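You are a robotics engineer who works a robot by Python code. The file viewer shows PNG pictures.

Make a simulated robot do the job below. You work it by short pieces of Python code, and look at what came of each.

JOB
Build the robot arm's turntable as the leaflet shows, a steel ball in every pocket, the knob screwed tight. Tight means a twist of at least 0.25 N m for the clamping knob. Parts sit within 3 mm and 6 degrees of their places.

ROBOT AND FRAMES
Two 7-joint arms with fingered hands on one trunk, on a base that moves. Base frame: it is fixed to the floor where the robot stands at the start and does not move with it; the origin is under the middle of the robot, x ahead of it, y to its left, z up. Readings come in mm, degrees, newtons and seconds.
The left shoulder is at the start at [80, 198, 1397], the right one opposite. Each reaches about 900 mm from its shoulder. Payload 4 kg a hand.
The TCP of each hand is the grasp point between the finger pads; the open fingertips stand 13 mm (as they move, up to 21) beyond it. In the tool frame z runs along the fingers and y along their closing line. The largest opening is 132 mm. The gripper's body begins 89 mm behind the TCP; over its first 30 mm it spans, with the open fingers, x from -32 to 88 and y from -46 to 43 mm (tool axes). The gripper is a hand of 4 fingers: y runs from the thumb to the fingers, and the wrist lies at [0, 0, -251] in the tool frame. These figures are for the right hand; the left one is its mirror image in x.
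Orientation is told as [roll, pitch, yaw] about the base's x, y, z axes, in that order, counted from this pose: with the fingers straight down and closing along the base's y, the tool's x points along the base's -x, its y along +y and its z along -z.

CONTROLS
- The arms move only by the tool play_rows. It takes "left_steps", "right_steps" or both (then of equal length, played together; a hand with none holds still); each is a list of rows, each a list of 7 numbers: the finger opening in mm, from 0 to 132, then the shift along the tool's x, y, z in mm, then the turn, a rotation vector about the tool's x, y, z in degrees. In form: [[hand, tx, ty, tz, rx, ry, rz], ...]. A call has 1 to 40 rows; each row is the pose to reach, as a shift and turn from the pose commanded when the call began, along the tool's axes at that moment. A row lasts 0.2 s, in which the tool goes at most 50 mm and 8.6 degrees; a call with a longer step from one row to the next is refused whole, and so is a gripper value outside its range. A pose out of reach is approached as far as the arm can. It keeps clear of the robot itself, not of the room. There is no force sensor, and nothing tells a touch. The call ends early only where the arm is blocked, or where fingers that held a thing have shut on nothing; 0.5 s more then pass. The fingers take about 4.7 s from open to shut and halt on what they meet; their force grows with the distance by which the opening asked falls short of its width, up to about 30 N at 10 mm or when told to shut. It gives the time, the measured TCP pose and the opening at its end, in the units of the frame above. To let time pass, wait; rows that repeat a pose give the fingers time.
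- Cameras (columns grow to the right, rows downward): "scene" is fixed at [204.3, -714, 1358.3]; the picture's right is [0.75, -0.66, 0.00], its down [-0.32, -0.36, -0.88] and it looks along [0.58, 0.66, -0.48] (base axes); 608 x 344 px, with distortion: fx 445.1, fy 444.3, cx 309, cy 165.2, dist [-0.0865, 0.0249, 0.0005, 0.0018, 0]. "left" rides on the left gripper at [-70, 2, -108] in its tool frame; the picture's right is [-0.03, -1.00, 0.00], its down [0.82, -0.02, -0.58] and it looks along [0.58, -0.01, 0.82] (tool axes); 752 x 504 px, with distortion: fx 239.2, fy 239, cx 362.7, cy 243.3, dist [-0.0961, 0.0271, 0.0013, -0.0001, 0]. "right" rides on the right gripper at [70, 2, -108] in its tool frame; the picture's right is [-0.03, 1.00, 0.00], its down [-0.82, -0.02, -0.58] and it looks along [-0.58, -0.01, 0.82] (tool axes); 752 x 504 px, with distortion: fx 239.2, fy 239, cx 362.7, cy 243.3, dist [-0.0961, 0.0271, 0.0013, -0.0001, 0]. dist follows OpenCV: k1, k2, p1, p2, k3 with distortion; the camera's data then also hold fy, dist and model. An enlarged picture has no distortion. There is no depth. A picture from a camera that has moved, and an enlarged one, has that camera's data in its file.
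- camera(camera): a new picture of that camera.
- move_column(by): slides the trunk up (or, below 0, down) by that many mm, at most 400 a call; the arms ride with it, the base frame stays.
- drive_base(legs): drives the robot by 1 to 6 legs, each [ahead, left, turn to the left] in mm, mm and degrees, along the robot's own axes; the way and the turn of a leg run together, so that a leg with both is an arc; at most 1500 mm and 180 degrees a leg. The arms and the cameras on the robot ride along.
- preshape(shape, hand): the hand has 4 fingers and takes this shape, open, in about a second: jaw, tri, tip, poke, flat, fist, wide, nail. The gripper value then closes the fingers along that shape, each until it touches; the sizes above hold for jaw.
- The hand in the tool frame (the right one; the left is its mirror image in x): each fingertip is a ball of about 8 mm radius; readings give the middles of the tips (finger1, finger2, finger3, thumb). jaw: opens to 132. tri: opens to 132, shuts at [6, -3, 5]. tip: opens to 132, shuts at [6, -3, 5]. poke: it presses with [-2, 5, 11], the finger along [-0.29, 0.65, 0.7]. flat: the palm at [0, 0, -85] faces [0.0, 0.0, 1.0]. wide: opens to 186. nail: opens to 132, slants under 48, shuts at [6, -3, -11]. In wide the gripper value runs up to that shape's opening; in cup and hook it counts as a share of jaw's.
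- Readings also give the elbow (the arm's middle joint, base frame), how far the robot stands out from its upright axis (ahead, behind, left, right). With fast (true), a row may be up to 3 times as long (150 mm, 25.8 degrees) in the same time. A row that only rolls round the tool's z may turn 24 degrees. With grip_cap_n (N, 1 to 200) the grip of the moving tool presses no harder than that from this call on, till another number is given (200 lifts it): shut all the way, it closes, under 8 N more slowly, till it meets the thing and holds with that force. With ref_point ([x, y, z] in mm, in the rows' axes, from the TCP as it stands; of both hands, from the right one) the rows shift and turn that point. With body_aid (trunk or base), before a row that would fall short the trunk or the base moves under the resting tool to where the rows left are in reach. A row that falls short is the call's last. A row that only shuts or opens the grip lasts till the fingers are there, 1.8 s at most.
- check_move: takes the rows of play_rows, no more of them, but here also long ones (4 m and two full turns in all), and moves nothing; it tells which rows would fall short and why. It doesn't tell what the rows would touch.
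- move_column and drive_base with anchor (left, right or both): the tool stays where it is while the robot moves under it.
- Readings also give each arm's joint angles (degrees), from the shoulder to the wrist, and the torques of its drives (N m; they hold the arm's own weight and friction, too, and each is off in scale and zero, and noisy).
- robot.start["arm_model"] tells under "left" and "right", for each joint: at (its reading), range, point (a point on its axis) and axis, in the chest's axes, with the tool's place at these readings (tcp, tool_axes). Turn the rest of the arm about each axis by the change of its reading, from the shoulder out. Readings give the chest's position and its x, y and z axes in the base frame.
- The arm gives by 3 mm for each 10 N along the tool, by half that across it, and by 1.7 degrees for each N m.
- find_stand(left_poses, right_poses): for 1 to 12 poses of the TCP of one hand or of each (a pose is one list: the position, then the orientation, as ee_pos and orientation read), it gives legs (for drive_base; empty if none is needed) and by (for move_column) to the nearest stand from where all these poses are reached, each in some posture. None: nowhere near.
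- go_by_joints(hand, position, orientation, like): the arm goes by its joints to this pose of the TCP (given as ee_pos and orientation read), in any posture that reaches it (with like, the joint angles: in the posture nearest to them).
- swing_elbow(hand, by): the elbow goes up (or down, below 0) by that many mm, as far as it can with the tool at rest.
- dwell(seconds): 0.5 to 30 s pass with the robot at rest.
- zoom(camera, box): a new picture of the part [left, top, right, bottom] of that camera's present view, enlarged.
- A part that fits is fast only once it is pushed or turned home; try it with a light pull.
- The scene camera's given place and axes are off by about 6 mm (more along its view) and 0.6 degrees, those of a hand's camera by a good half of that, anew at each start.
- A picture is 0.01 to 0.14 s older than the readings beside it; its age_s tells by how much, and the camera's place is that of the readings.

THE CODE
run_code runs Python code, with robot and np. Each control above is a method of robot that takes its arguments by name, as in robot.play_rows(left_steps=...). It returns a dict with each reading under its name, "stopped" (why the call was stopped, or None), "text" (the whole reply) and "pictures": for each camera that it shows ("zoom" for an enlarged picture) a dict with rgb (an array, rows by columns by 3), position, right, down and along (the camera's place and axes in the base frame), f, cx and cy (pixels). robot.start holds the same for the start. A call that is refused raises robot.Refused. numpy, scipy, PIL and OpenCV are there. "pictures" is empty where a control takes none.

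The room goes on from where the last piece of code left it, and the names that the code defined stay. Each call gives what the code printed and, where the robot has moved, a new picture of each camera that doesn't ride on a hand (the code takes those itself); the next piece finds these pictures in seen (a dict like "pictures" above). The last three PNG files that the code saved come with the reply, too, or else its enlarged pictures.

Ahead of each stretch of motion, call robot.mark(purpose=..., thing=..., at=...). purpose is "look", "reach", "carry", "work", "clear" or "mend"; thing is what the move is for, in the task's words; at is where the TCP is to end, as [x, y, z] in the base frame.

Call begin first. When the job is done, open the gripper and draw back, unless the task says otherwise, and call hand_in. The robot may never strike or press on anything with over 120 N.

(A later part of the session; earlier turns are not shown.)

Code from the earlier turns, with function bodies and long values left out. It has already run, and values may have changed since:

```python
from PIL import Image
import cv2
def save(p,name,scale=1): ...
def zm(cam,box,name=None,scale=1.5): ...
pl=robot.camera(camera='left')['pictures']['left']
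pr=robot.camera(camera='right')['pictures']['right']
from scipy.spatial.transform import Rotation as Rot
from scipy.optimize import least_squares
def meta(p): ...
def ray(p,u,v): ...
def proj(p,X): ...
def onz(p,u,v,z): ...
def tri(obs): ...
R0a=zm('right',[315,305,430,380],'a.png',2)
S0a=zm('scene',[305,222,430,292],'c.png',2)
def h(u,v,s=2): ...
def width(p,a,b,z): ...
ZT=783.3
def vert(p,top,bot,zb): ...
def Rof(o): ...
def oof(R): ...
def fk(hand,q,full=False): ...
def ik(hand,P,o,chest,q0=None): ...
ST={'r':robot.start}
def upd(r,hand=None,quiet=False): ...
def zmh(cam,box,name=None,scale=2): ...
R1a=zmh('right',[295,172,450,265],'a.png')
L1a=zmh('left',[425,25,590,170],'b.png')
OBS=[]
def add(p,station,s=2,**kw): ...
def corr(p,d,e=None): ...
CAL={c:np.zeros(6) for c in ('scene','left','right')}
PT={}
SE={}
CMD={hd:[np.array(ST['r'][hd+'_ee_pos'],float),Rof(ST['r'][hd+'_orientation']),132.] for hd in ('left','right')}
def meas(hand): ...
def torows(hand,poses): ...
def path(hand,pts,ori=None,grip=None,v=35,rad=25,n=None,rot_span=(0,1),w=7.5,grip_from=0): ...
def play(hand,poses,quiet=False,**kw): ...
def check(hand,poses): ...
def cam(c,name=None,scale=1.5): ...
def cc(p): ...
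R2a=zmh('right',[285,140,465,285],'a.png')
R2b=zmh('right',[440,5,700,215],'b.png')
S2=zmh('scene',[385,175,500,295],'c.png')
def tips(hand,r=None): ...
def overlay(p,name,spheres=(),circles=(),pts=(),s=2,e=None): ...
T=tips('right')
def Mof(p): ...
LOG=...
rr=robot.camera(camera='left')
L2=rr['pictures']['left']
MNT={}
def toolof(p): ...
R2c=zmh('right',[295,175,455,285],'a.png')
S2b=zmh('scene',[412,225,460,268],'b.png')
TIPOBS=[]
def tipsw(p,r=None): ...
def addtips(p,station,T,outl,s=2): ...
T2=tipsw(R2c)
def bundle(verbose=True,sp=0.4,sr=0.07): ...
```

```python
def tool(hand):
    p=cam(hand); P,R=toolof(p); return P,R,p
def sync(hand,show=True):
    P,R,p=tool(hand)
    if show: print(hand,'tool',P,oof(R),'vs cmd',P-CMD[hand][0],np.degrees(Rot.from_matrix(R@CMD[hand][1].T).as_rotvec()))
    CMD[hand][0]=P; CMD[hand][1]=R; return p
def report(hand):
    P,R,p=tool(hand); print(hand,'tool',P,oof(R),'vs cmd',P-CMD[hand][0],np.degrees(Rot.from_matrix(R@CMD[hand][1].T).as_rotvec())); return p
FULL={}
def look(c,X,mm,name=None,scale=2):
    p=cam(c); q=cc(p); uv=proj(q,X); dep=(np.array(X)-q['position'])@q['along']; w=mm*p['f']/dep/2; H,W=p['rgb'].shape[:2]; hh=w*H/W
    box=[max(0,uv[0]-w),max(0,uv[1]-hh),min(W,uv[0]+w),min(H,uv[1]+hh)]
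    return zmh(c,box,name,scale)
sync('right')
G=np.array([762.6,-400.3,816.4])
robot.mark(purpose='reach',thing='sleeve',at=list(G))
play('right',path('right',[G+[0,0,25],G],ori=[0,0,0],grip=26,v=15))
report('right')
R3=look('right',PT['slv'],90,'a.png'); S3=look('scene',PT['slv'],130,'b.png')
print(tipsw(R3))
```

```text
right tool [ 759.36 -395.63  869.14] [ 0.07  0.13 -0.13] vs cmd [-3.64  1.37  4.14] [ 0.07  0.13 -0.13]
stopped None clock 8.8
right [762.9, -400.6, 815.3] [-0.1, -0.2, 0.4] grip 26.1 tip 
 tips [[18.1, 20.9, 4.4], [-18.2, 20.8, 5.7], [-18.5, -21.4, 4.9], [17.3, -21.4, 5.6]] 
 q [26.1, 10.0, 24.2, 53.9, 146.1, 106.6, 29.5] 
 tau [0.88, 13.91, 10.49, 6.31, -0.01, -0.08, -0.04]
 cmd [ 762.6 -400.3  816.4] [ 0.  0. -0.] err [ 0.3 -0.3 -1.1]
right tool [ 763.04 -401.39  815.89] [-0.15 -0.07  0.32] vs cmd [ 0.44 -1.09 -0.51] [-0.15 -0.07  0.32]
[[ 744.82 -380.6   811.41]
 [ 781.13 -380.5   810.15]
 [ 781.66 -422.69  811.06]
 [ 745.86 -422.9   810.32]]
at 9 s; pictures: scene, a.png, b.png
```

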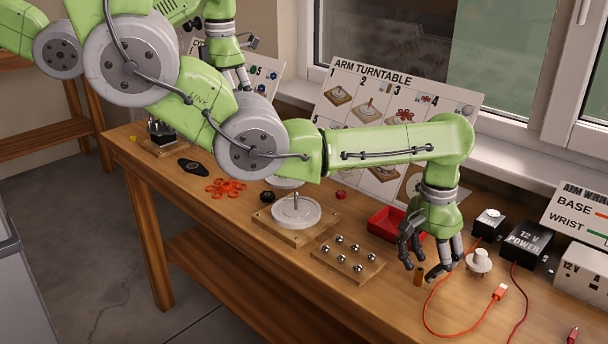

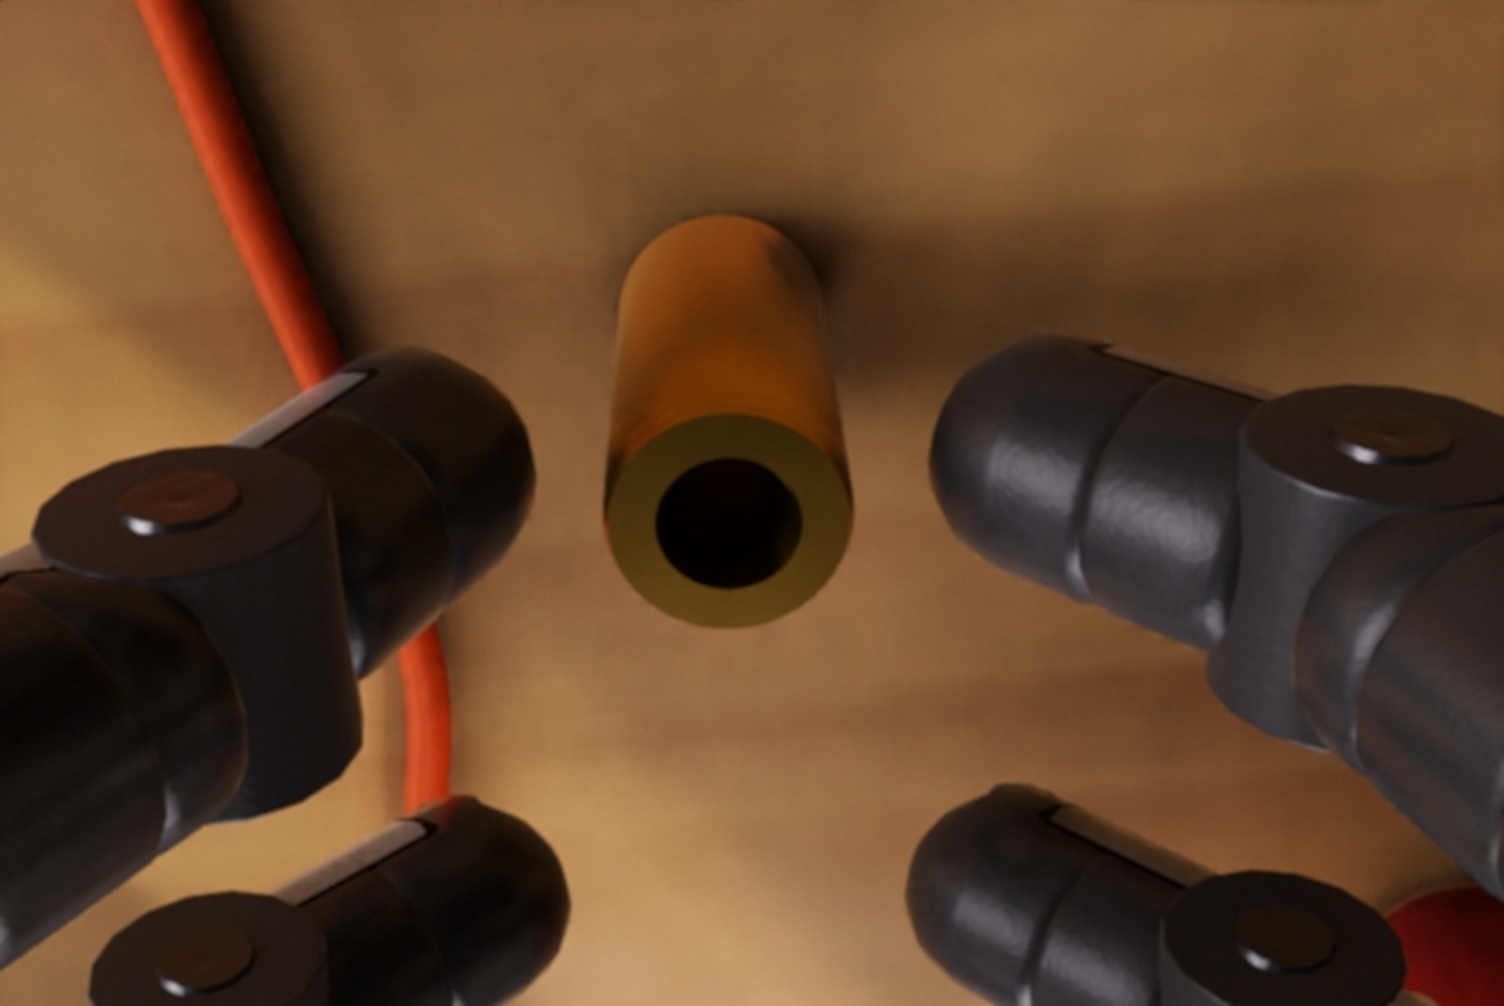

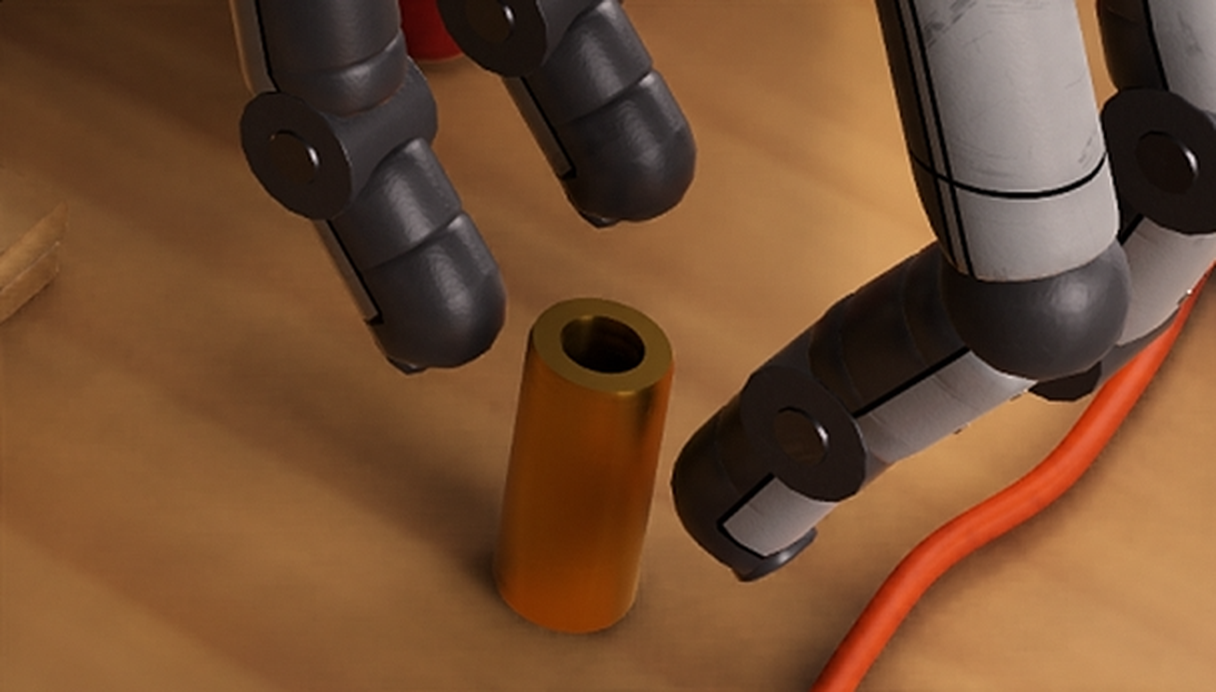

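```python
def grip(hand,g,n=1,**kw):
    P,R,_=CMD[hand]; return play(hand,[(P,R,g)]*n,**kw)
grip('right',0,grip_cap_n=10)
report('right')
R4=look('right',PT['slv'],90,'a.png'); S4=look('scene',PT['slv'],130,'b.png')
```

```text
stopped None clock 10.5
right [762.9, -400.7, 815.4] [-0.1, -0.2, 0.4] grip 7.3 tip 
 tips [[18.1, 13.0, 5.5], [-18.2, 5.9, 3.5], [-18.4, -5.2, 3.7], [17.6, -13.0, 4.9]] 
 q [26.1, 9.9, 24.3, 54.0, 146.1, 106.5, 29.5] 
 tau [0.6, 13.97, 10.7, 6.38, -0.09, 0.0, -0.05]
 cmd [ 762.6 -400.3  816.4] [ 0.  0. -0.] err [ 0.3 -0.4 -1. ]
right tool [ 763.07 -401.44  815.98] [-0.18 -0.14  0.32] vs cmd [ 0.47 -1.14 -0.42] [-0.18 -0.14  0.32]
at 11 s; pictures: scene, a.png, b.png
```

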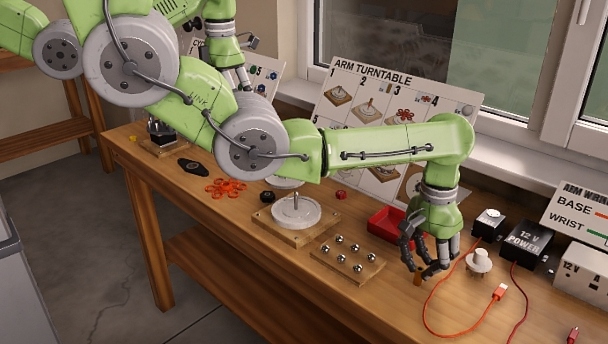

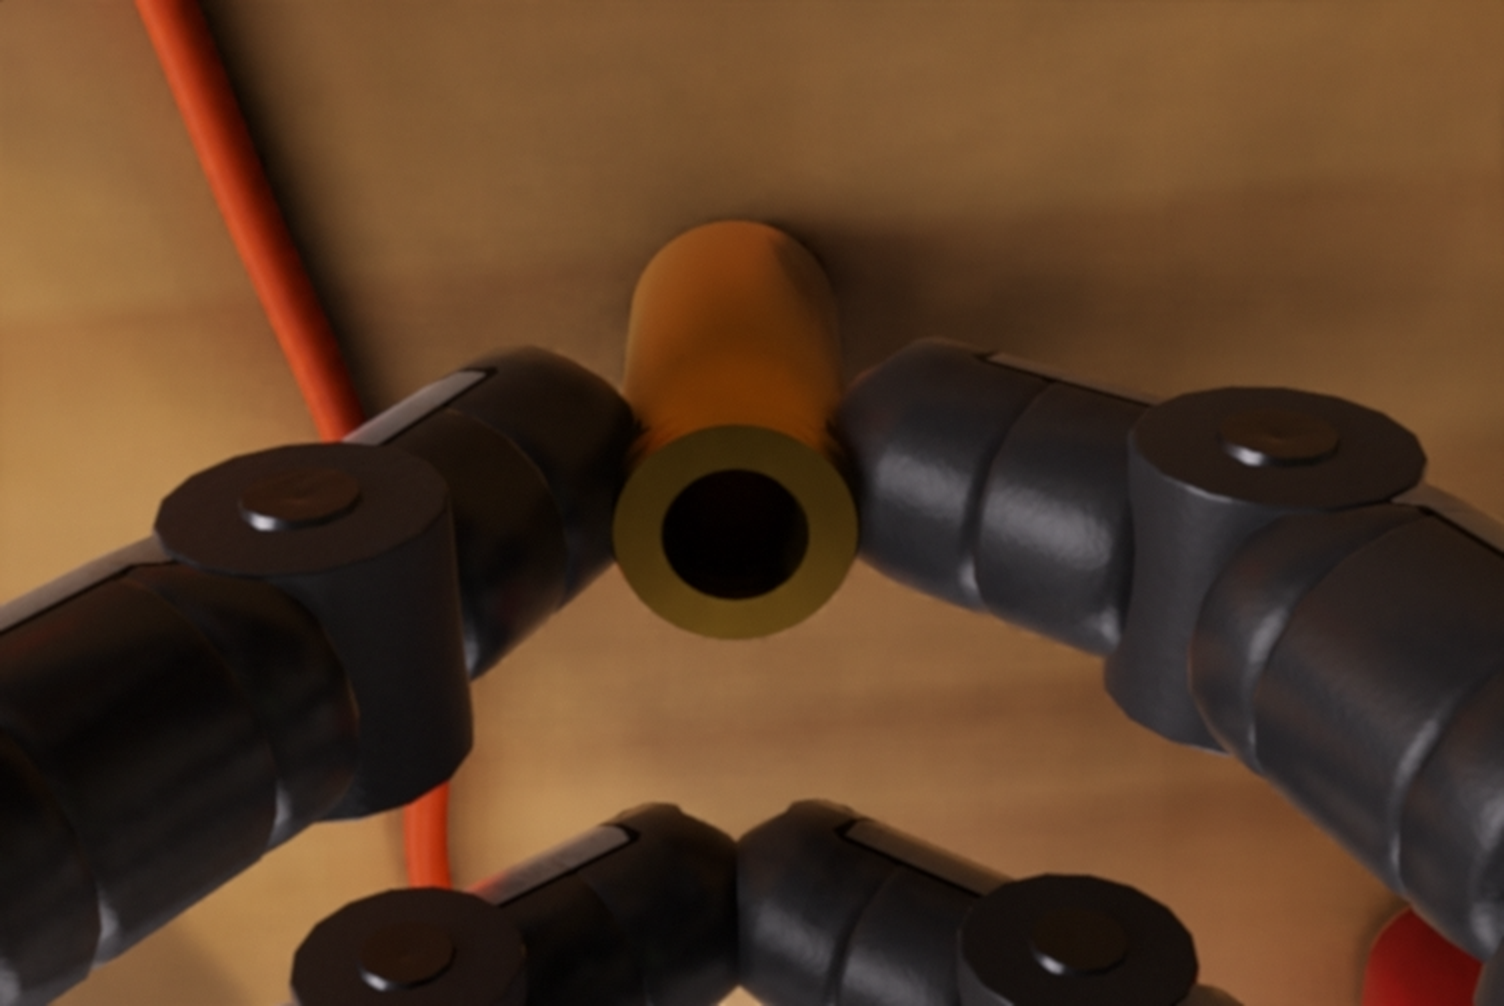

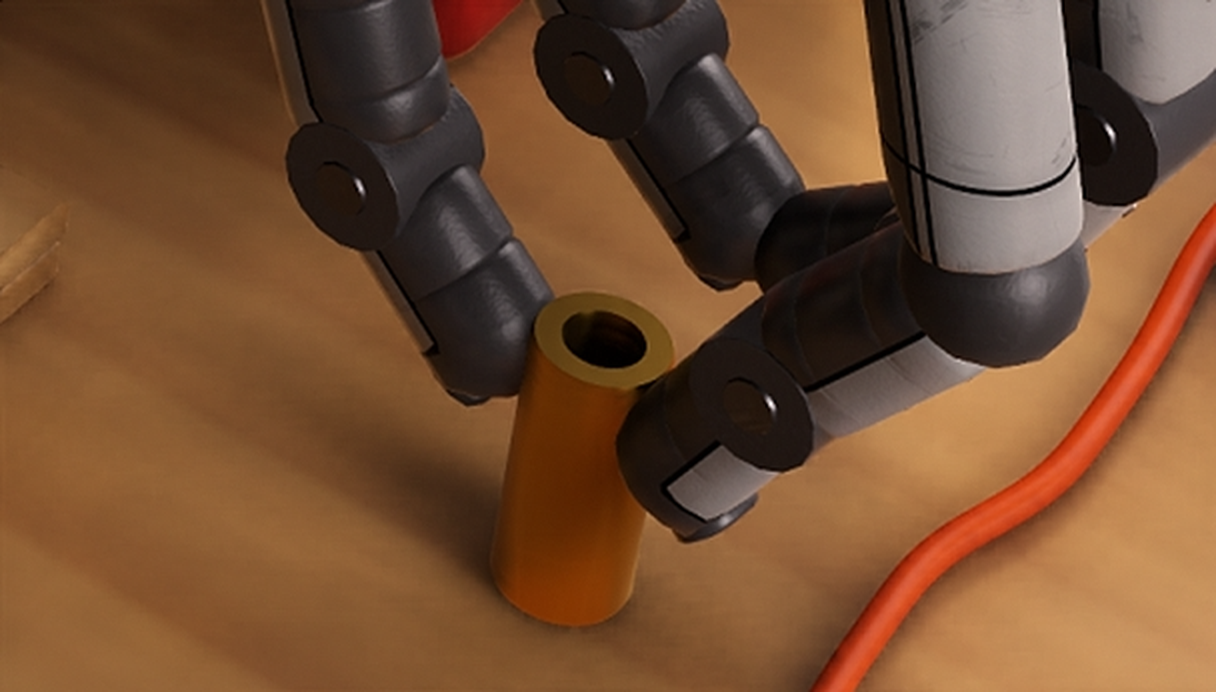

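```python
G=np.array([722.2,-105.7,901])
robot.mark(purpose='carry',thing='sleeve',at=[722.2,-105.7,848])
P=CMD['right'][0]
ps=path('right',[P+[0,0,55],[735,-200,915],G+[0,0,14],G],v=40,rad=40); print(len(ps)); check('right',ps)
play('right',ps)
R5=report('right'); save(R5,'c.png',1.5)
R5a=look('right',PT['pin']+[0,0,15],90,'a.png'); S5=look('scene',PT['pin']+[0,0,15],130,'b.png')
```

```text
14
every row is in reach
right fingertips at the last pose, as now bent (base frame): [[704.0, -94.0, 894.0], [740.0, -100.0, 895.0], [740.0, -112.0, 895.0], [704.0, -120.0, 894.0]]
stopped stopped in row 14 (right hand): the held thing left the tool; the commanded pose is now the measured one clock 13.6
right [721.2, -106.0, 904.5] [-0.2, -0.1, 0.4] grip 0.0 tip 
 tips [[18.7, 6.1, 5.2], [-17.9, 6.2, 6.1], [-18.6, -5.7, 5.7], [18.4, -5.5, 4.4]] 
 q [-14.2, -11.6, 39.7, 78.9, 128.5, 136.1, 52.5] 
 tau [0.99, 9.27, 10.13, 6.49, 0.02, 0.02, -0.09]
clock: 13.6
left_ee_pos: [655.3, 61.1, 1015.8]
left_orientation: [0.0, 0.1, -0.1]
left_grip_width: 132.0
left_shape: jaw
left_fingertips: [[-18.2, 73.5, 5.0], [17.7, 73.9, 4.8], [18.7, -73.7, 5.1], [-18.3, -73.4, 4.9]]
left_joint angles: [-24.2, -36.3, 79.6, 73.1, 111.2, 158.0, -134.7]
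left_joint torques: [0.57, 5.65, 7.15, 8.2, -0.05, -0.02, 0.06]
left_elbow: [393.4, 180.2, 1164.3]
right_ee_pos: [721.2, -106.0, 904.5]
right_orientation: [-0.2, -0.1, 0.4]
right_grip_width: 0.0
right_shape: tip
right_fingertips: [[18.7, 6.1, 5.2], [-17.9, 6.2, 6.1], [-18.6, -5.7, 5.7], [18.4, -5.5, 4.4]]
right_joint angles: [-14.2, -11.6, 39.7, 78.9, 128.5, 136.1, 52.5]
right_joint torques: [0.99, 9.27, 10.13, 6.49, 0.02, 0.02, -0.09]
right_elbow: [424.8, -179.5, 1101.0]
right joints allow a turn about the tool's z of: [120.0, -240.0]
trunk travel left (down, up): [-806.0, 34.0]
robot x, y, heading: [271.7, -1.4, -0.0]
stands out: [509.0, 275.0, 313.0, 280.0]
chest position: [274.4, 0.1, 1396.7]
chest axes: [[1.0, -0.0014, -0.0015], [0.0014, 1.0, 0.0001], [0.0015, -0.0001, 1.0]]
stopped in row 14 (right hand): the held thing left the tool; the commanded pose is now the measured one
 cmd [ 722.2 -105.7  901. ] [ 0.  0. -0.] err [-1.  -0.3  3.5]
right tool [ 720.64 -106.75  905.09] [-0.25 -0.23  0.33] vs cmd [-1.56 -1.05  4.09] [-0.24 -0.23  0.33]
at 14 s; pictures: scene, c.png, a.png, b.png
```

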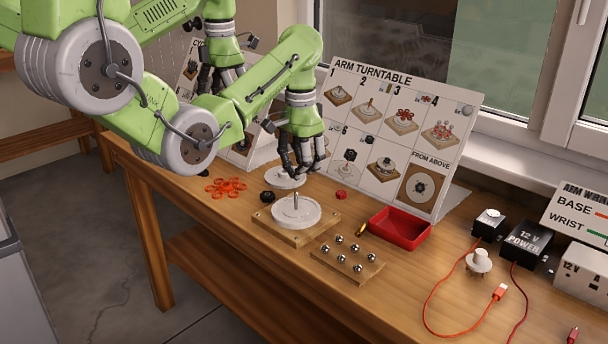

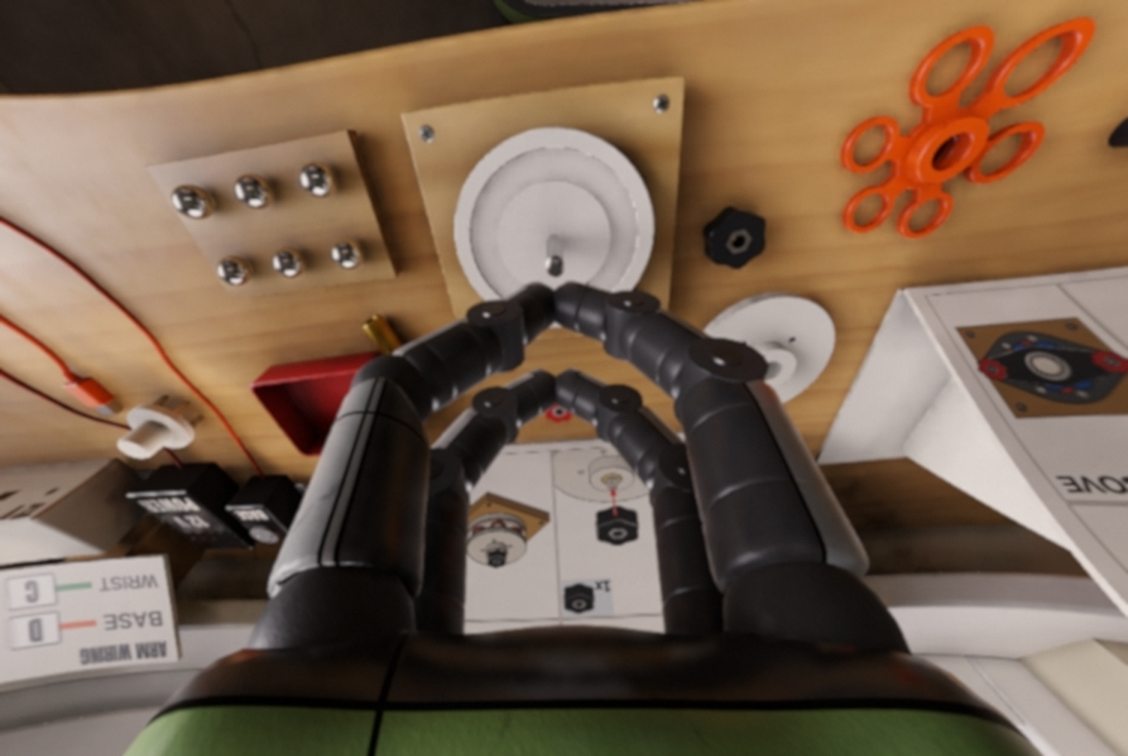

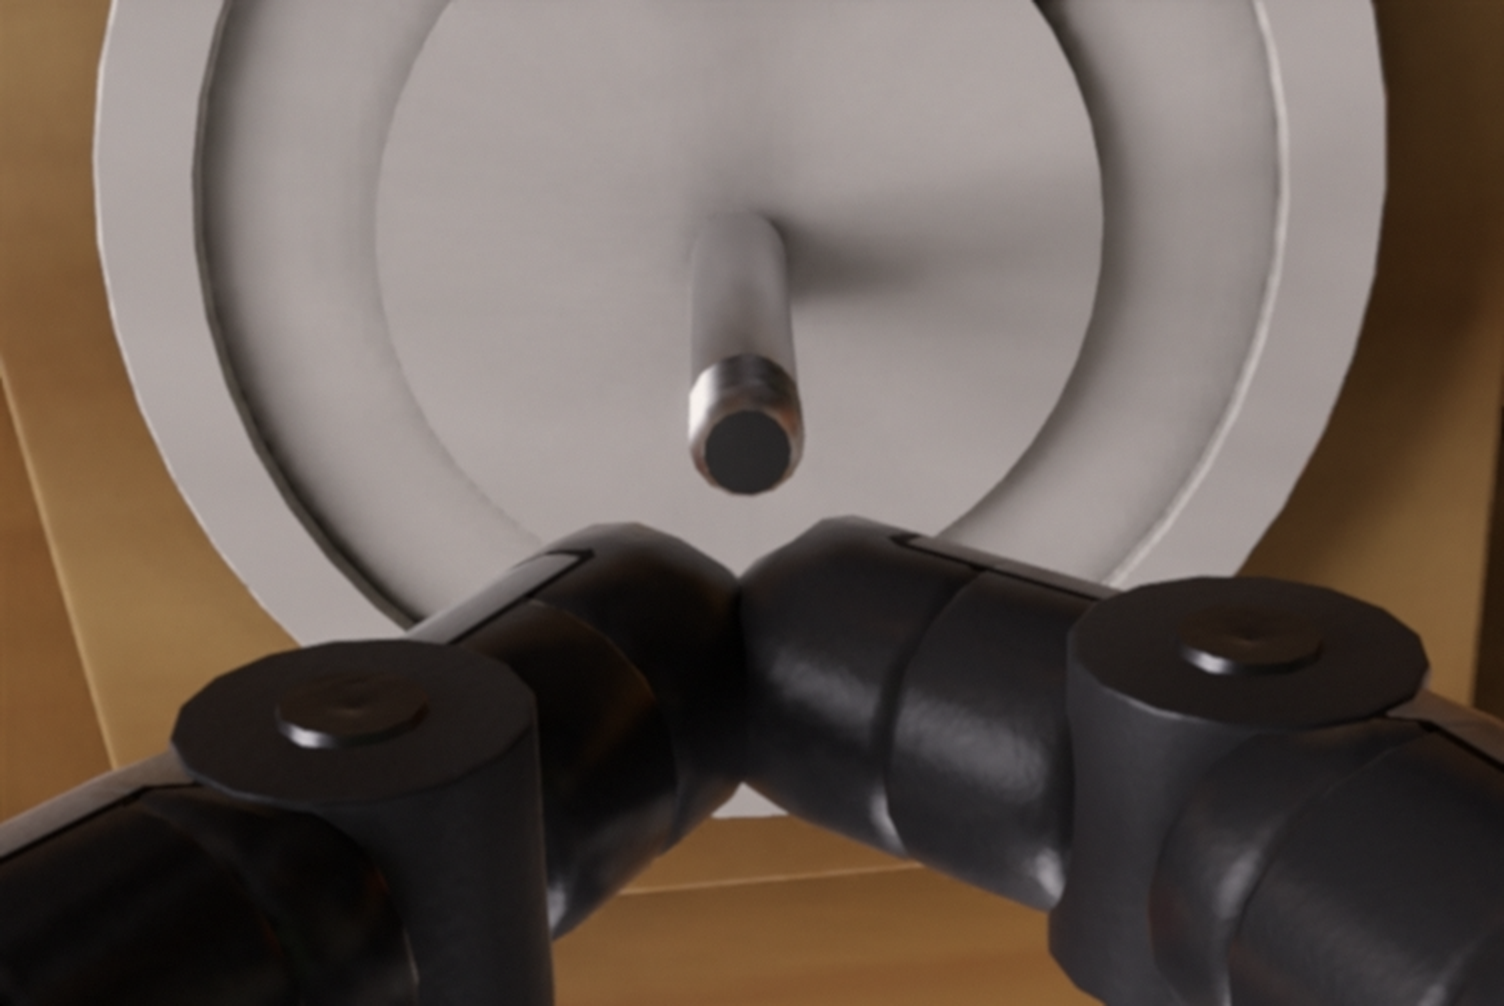

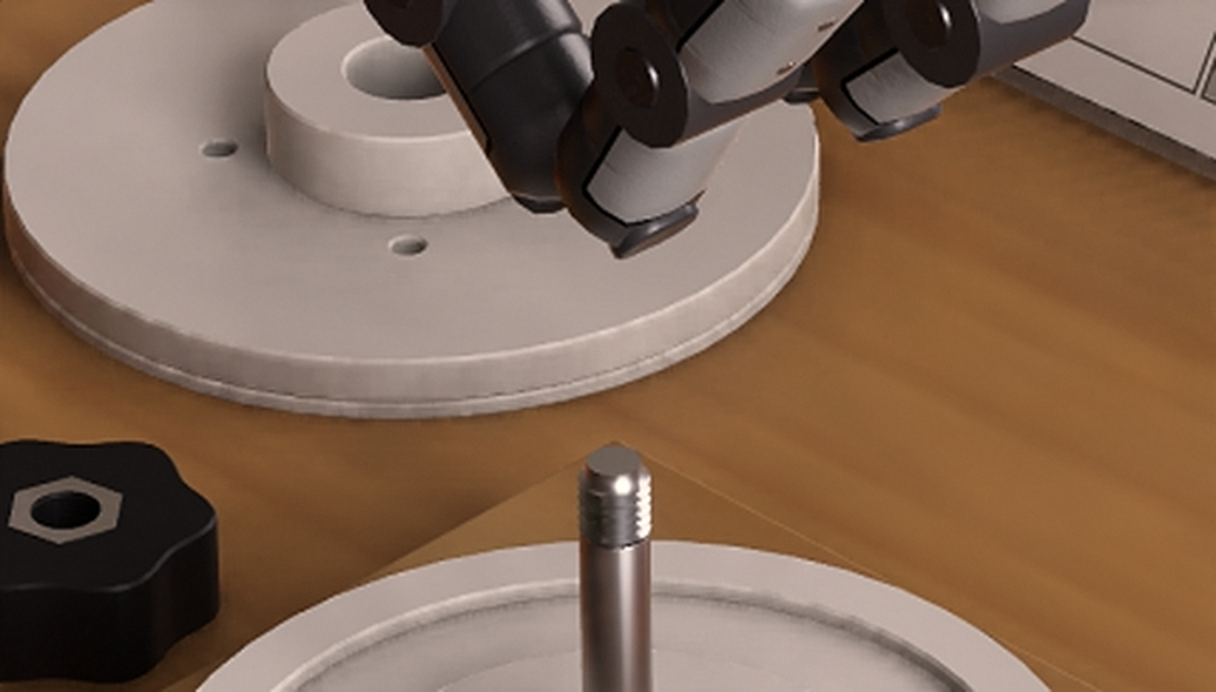

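```python
sync('right')
X=onz(cc(cam('scene')),361,231,791); print(X)
S6=look('scene',X,200,'a.png'); R6=look('right',X,150,'b.png'); L6=cam('left','c.png')
R5b=zmh('right',[255,40,525,205]); R5c=zmh('right',[85,75,280,215]); R5d=zmh('right',[550,0,752,170])
```

```text
right tool [ 720.64 -106.75  905.09] [-0.25 -0.23  0.33] vs cmd [-1.56 -1.05  4.09] [-0.24 -0.23  0.33]
[ 775.61 -231.36  791.  ]
at 14 s; pictures: a.png, b.png, c.png
```

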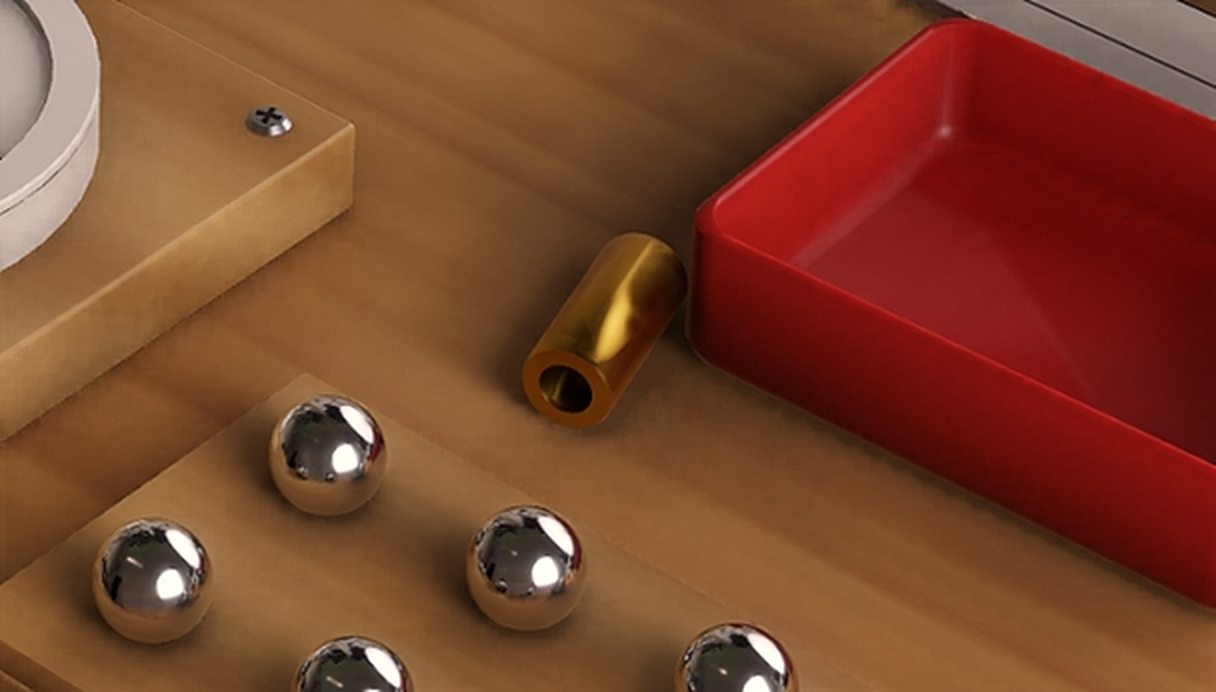

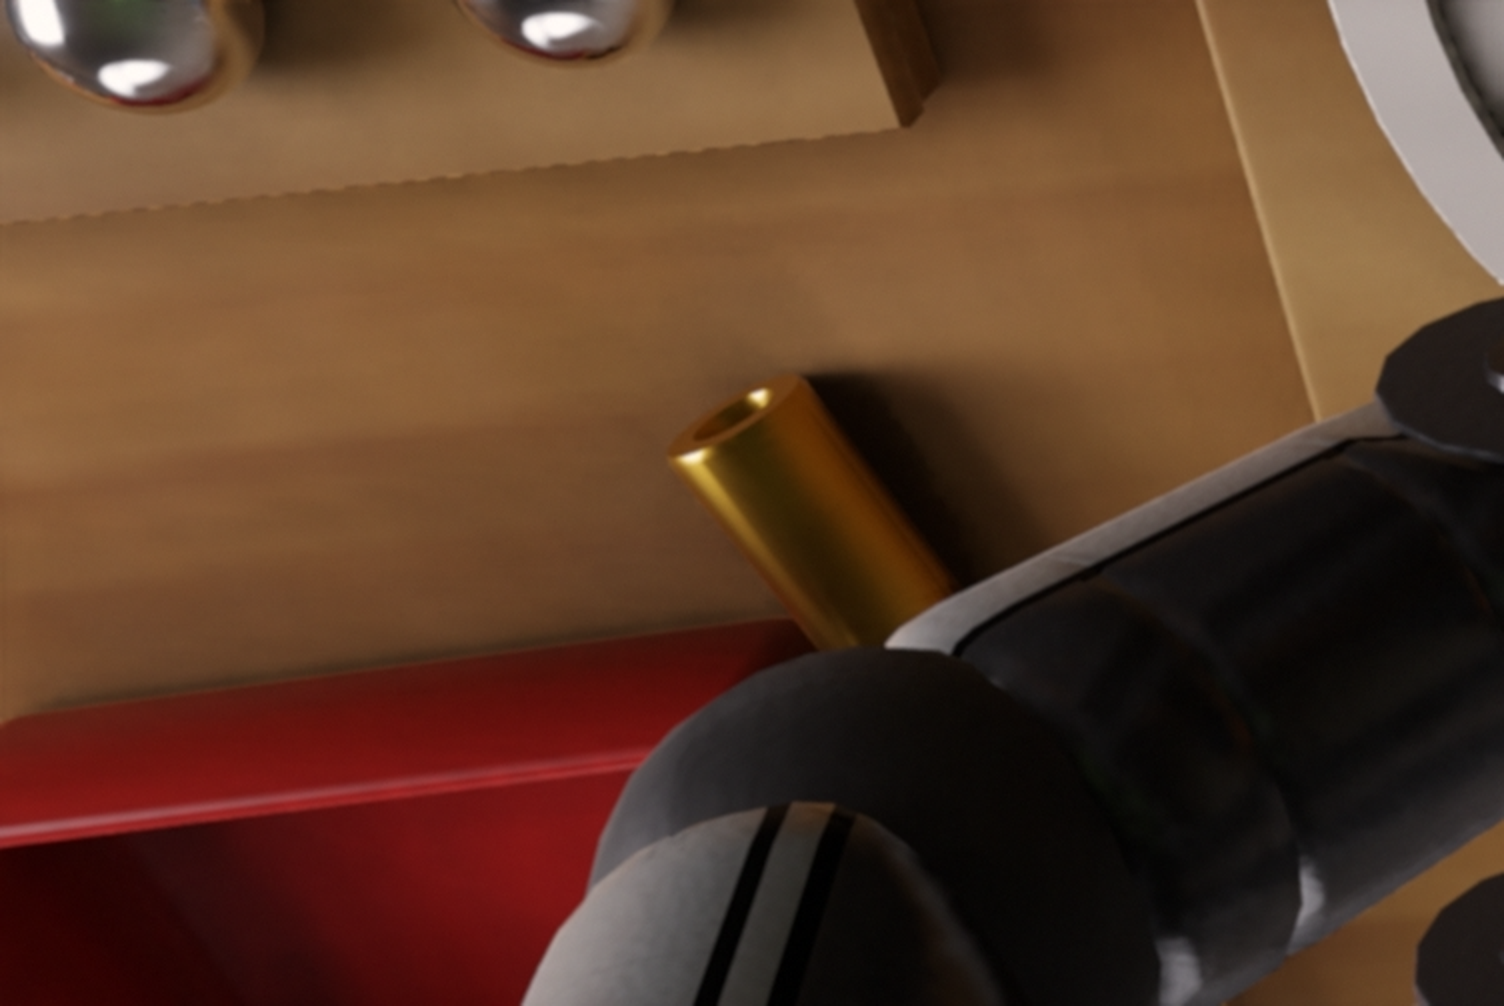

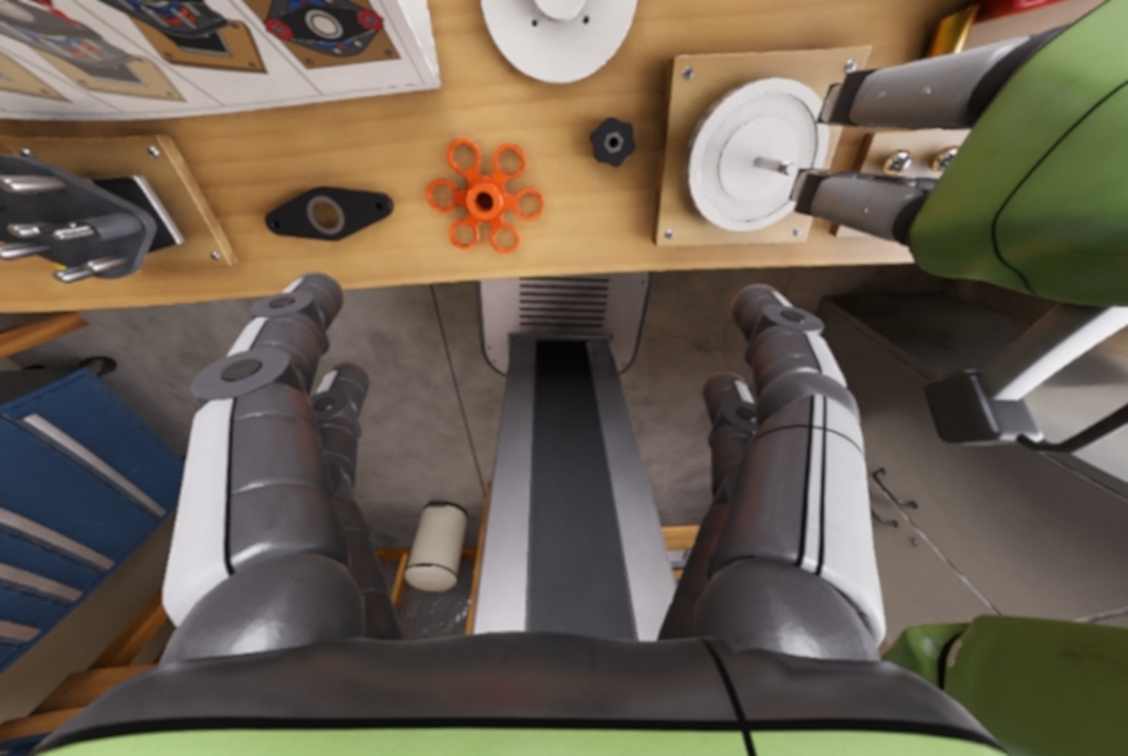

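```python
save(R5b,'a.png',2); save(R5c,'b.png',2)
L6a=zmh('left',[580,0,700,80],'c.png')
print(tri([(cc(S6),*h(566,389)),(cc(R6),*h(733,416))]))
print(onz(cc(S6),*h(566,389),791),onz(cc(S6),*h(644,272),791))
for q in [(690,340),(700,360),(760,397),(1216,608)]: print('tray foot',onz(cc(S6),*h(*q),ZT))
for q in [(598,80),(610,97),(1000,290)]: print('tray foot before',onz(cc(S0a),*h(*q),ZT))
for q in [(697,212),(715,238),(935,22),(1216,465)]: print('tray top',onz(cc(S6),*h(*q),ZT+26))
```

```text
(array([ 763.78, -234.09,  789.79]), [0.57, 0.57])
[ 761.82 -235.24  791.  ] [ 795.02 -222.17  791.  ]
tray foot [ 794.75 -233.43  783.3 ]
tray foot [ 791.92 -238.21  783.3 ]
tray foot [ 791.92 -251.47  783.3 ]
tray foot [ 805.3  -334.49  783.3 ]
tray foot before [ 795.26 -230.87  783.3 ]
tray foot before [ 792.68 -236.71  783.3 ]
tray foot before [ 804.48 -333.24  783.3 ]
tray top [ 794.81 -232.72  809.3 ]
tray top [ 791.62 -239.53  809.3 ]
tray top [ 867.86 -222.67  809.3 ]
tray top [ 805.6  -330.75  809.3 ]
at 14 s; pictures: a.png, b.png, c.png
```

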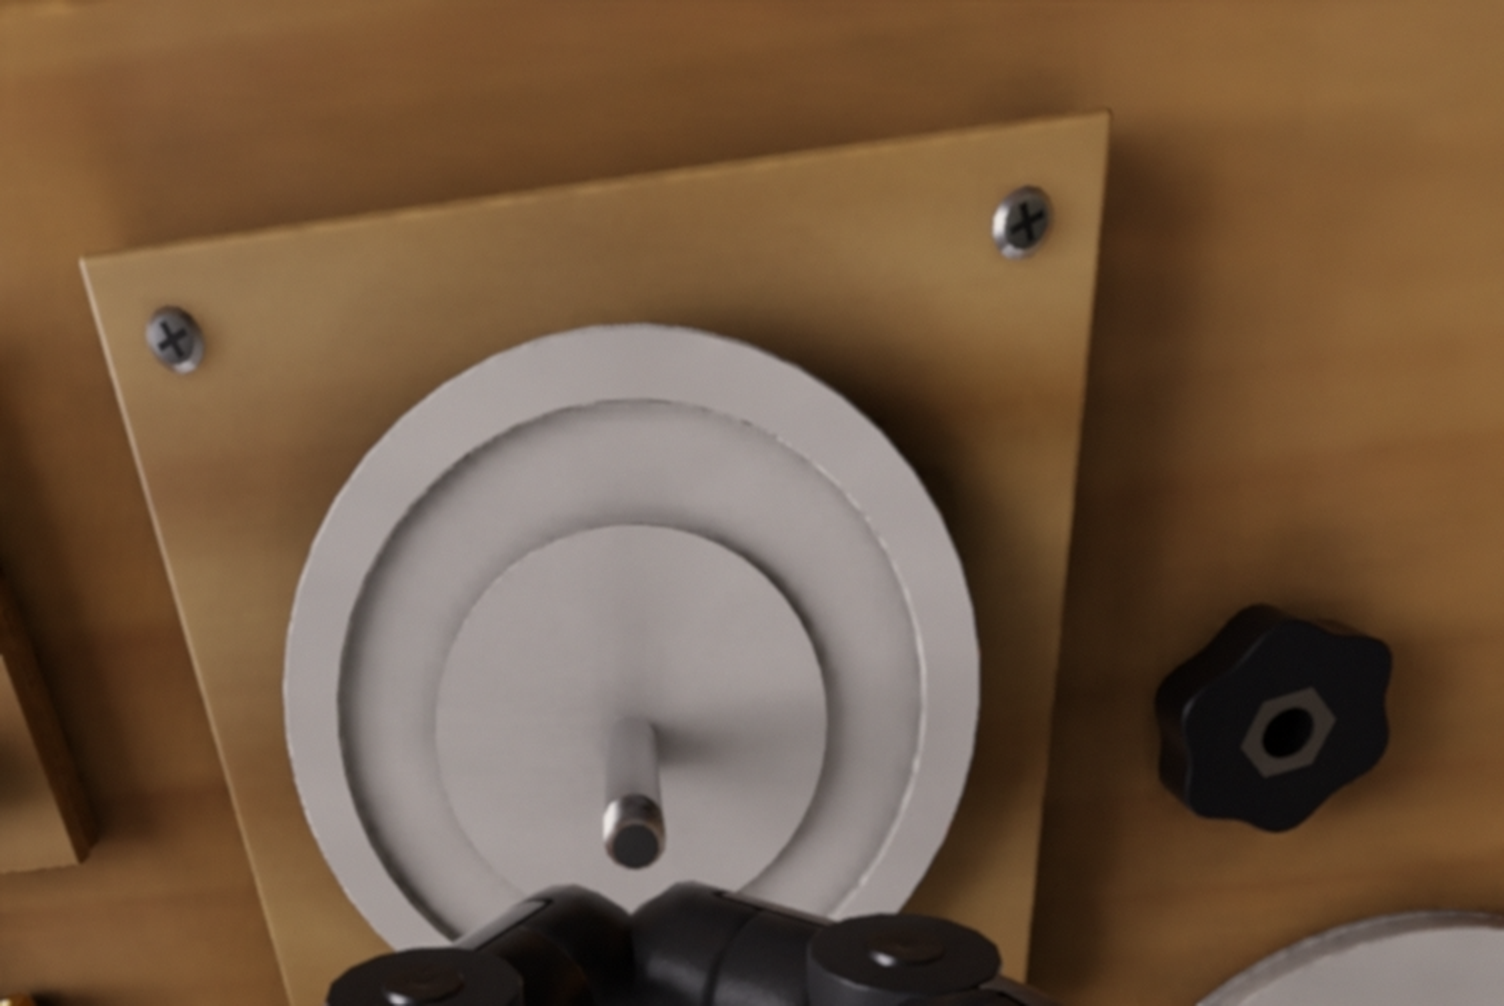

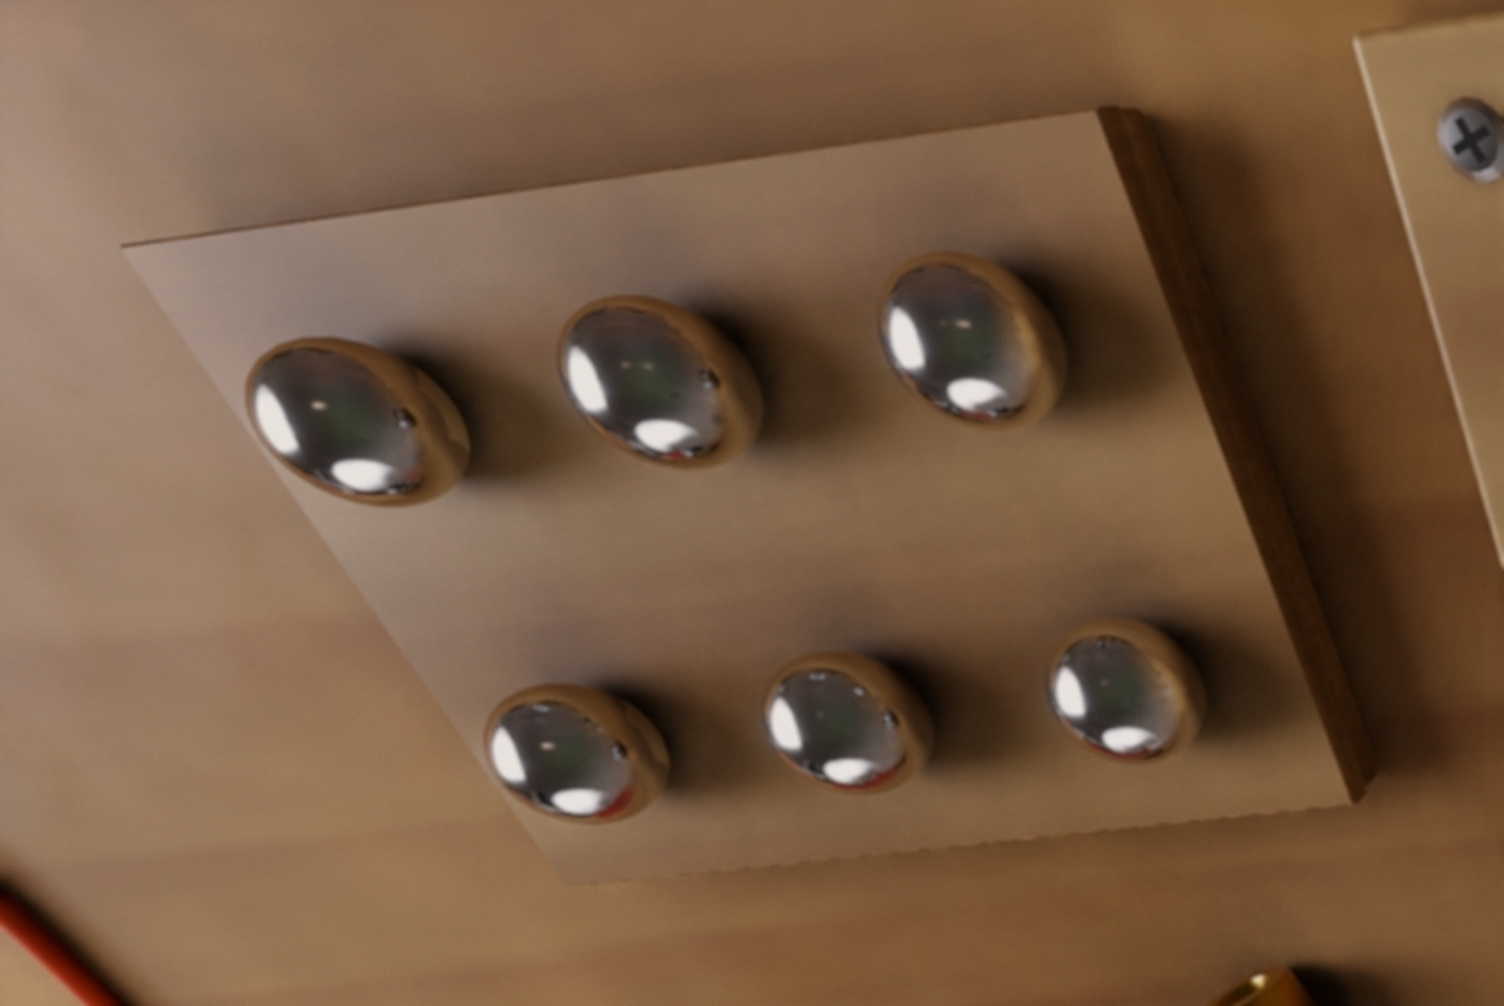

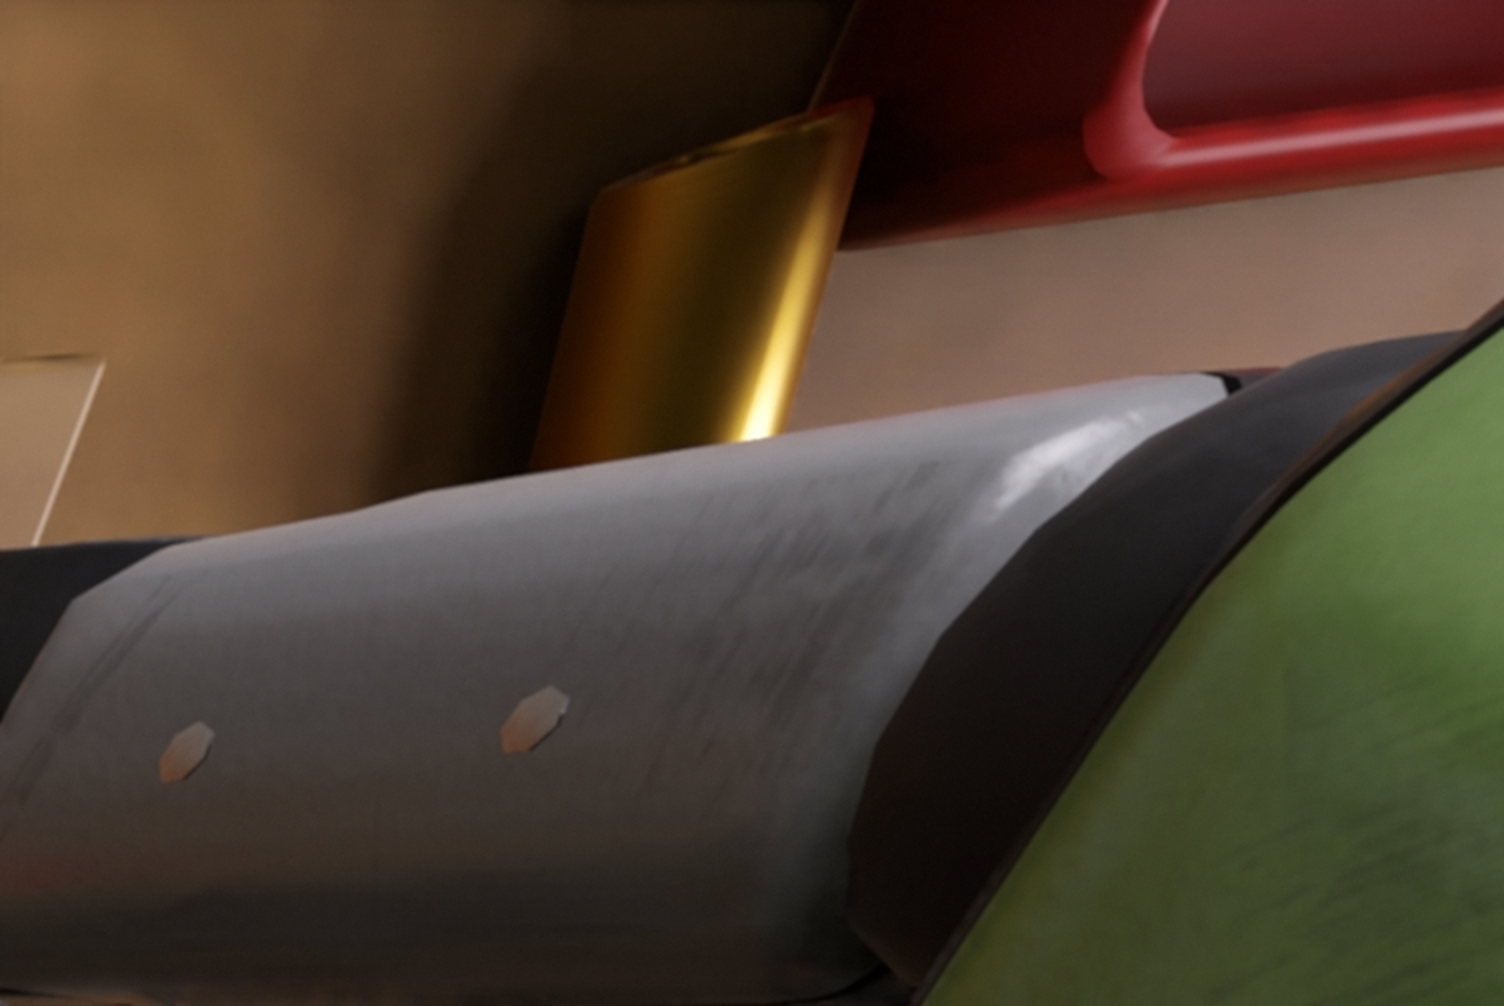

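```python
add(R5a,'R5',pin=(748,451))
add(R5b,'R5',s_nr=(173,341),s_nl=(1026,222),c_nr=(81,260),c_nl=(1110,111),knob=(1288,732))
add(R5c,'R5',bnr=(358,421),bnm=(660,382),bnl=(972,342),bfr=(577,754),bfm=(848,723),bfl=(1126,692),rk_nr=(122,246),rk_nl=(1098,109),rk_fr=(567,886),rk_fl=(1353,804))
add(R3,'R3',slv=(729,522))
bundle()
P,R=toolof(R5a); tp=P+R@np.array([0,0,5])
S7=look('scene',tp,90,'a.png'); L7=look('left',tp,110,'b.png')
Th=P+R@np.array([18,-5.8,5])
for q in [(620,256),(697,213)]:
    o,d=ray(cc(S5),*h(*q))
    for xx in (24,23,13,12):
        oo=R.T@(o-P); dd=R.T@d; print(q,oo+dd*(xx-oo[0])/dd[0])
```

```text
tip right R2 0 [ 0.09  0.04 -0.13 -0.1   0.14 -0.05]
  tip right R2 3 [ 0.09  0.13  0.15  0.02 -0.19 -0.35]
  tip right R2 1 [ 0.1   0.01 -0.08 -0.22  0.02 -0.38]
  tip right R2 2 [ 0.15  0.12 -0.06 -0.24  0.07 -0.2 ]
  tip scene R2 0 [-0.14  0.05  0.06  0.07 -0.04 -0.07]
  tip scene R2 1 [-0.01  0.23  0.13 -0.02 -0.09]
  tip scene R2 3 [ 0.06  0.18 -0.16 -0.28]
scene [-1.65 -0.66 -6.82 -0.25  0.19  0.03]
left [ 2.54 -0.83  2.78  0.02  0.03 -0.18]
right [-3.41 -3.04  2.24  0.04 -0.35  0.06]
L1 [-0.01 -0.04 -0.05  0.01 -0.    0.01]
R0 [-0.53 -0.15  0.26  0.09 -0.04  0.09]
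R1 [ 0.37  0.54 -0.18  0.02 -0.02  0.07]
R2 [ 0.33 -0.82 -0.09 -0.02 -0.01 -0.05]
R3 [-0.18  0.27 -0.09  0.01  0.01  0.01]
R5 [-0.42 -0.06  0.4  -0.01  0.05 -0.04]
bfl [ 711.79 -230.57  800.84]
bfm [ 715.28 -270.36  800.86]
bfr [ 718.75 -310.17  800.83]
bnl [ 670.08 -234.24  800.84]
bnm [ 673.55 -274.07  800.87]
bnr [ 677.02 -313.81  800.88]
c_fr [ 780.17 -168.58  799.53]
c_nl [629.92 -42.93 799.5 ]
c_nr [ 642.2  -180.96  799.62]
cage [662.16 110.93 795.06]
cb_nr [ 641.84 -180.71  782.69]
g0 [665.48 149.26 786.79]
g1 [696.66 127.49 786.71]
g2 [693.7   89.15 786.46]
g3 [658.97  72.9  786.71]
g4 [627.99  94.64 786.56]
g5 [630.77 133.2  786.35]
knob [710.76   5.86 796.33]
ph0 [783.73  69.91 790.78]
ph1 [786.88  33.91 790.83]
pin [ 705.01 -105.74  858.95]
red [ 847.96 -101.75  794.16]
rk_fl [ 730.54 -207.02  793.96]
rk_fr [ 741.41 -329.91  793.85]
rk_nl [ 647.74 -214.47  793.73]
rk_nr [ 658.53 -337.17  793.74]
s_fr [ 768.97 -159.19  801.5 ]
s_nl [641.37 -52.03 801.46]
s_nr [ 651.74 -169.58  801.4 ]
slv [ 744.72 -401.18  818.17]
('R2', 0) [ 0.04 -0.11 -0.45]
('R2', 1) [ 0.6 -0.2 -0.3]
('R2', 2) [0.51 0.3  0.27]
('R2', 3) [-1.41  0.25  0.77]
(620, 256) [ 24.   -10.55  11.65]
(620, 256) [23.   -9.35 12.59]
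(620, 256) [13.    2.65 21.97]
(620, 256) [12.    3.84 22.91]
(697, 213) [ 24.   -23.24   0.79]
(697, 213) [ 23.   -22.07   1.7 ]
(697, 213) [ 13.   -10.33  10.87]
(697, 213) [12.   -9.15 11.78]
at 14 s; pictures: a.png, b.png
```

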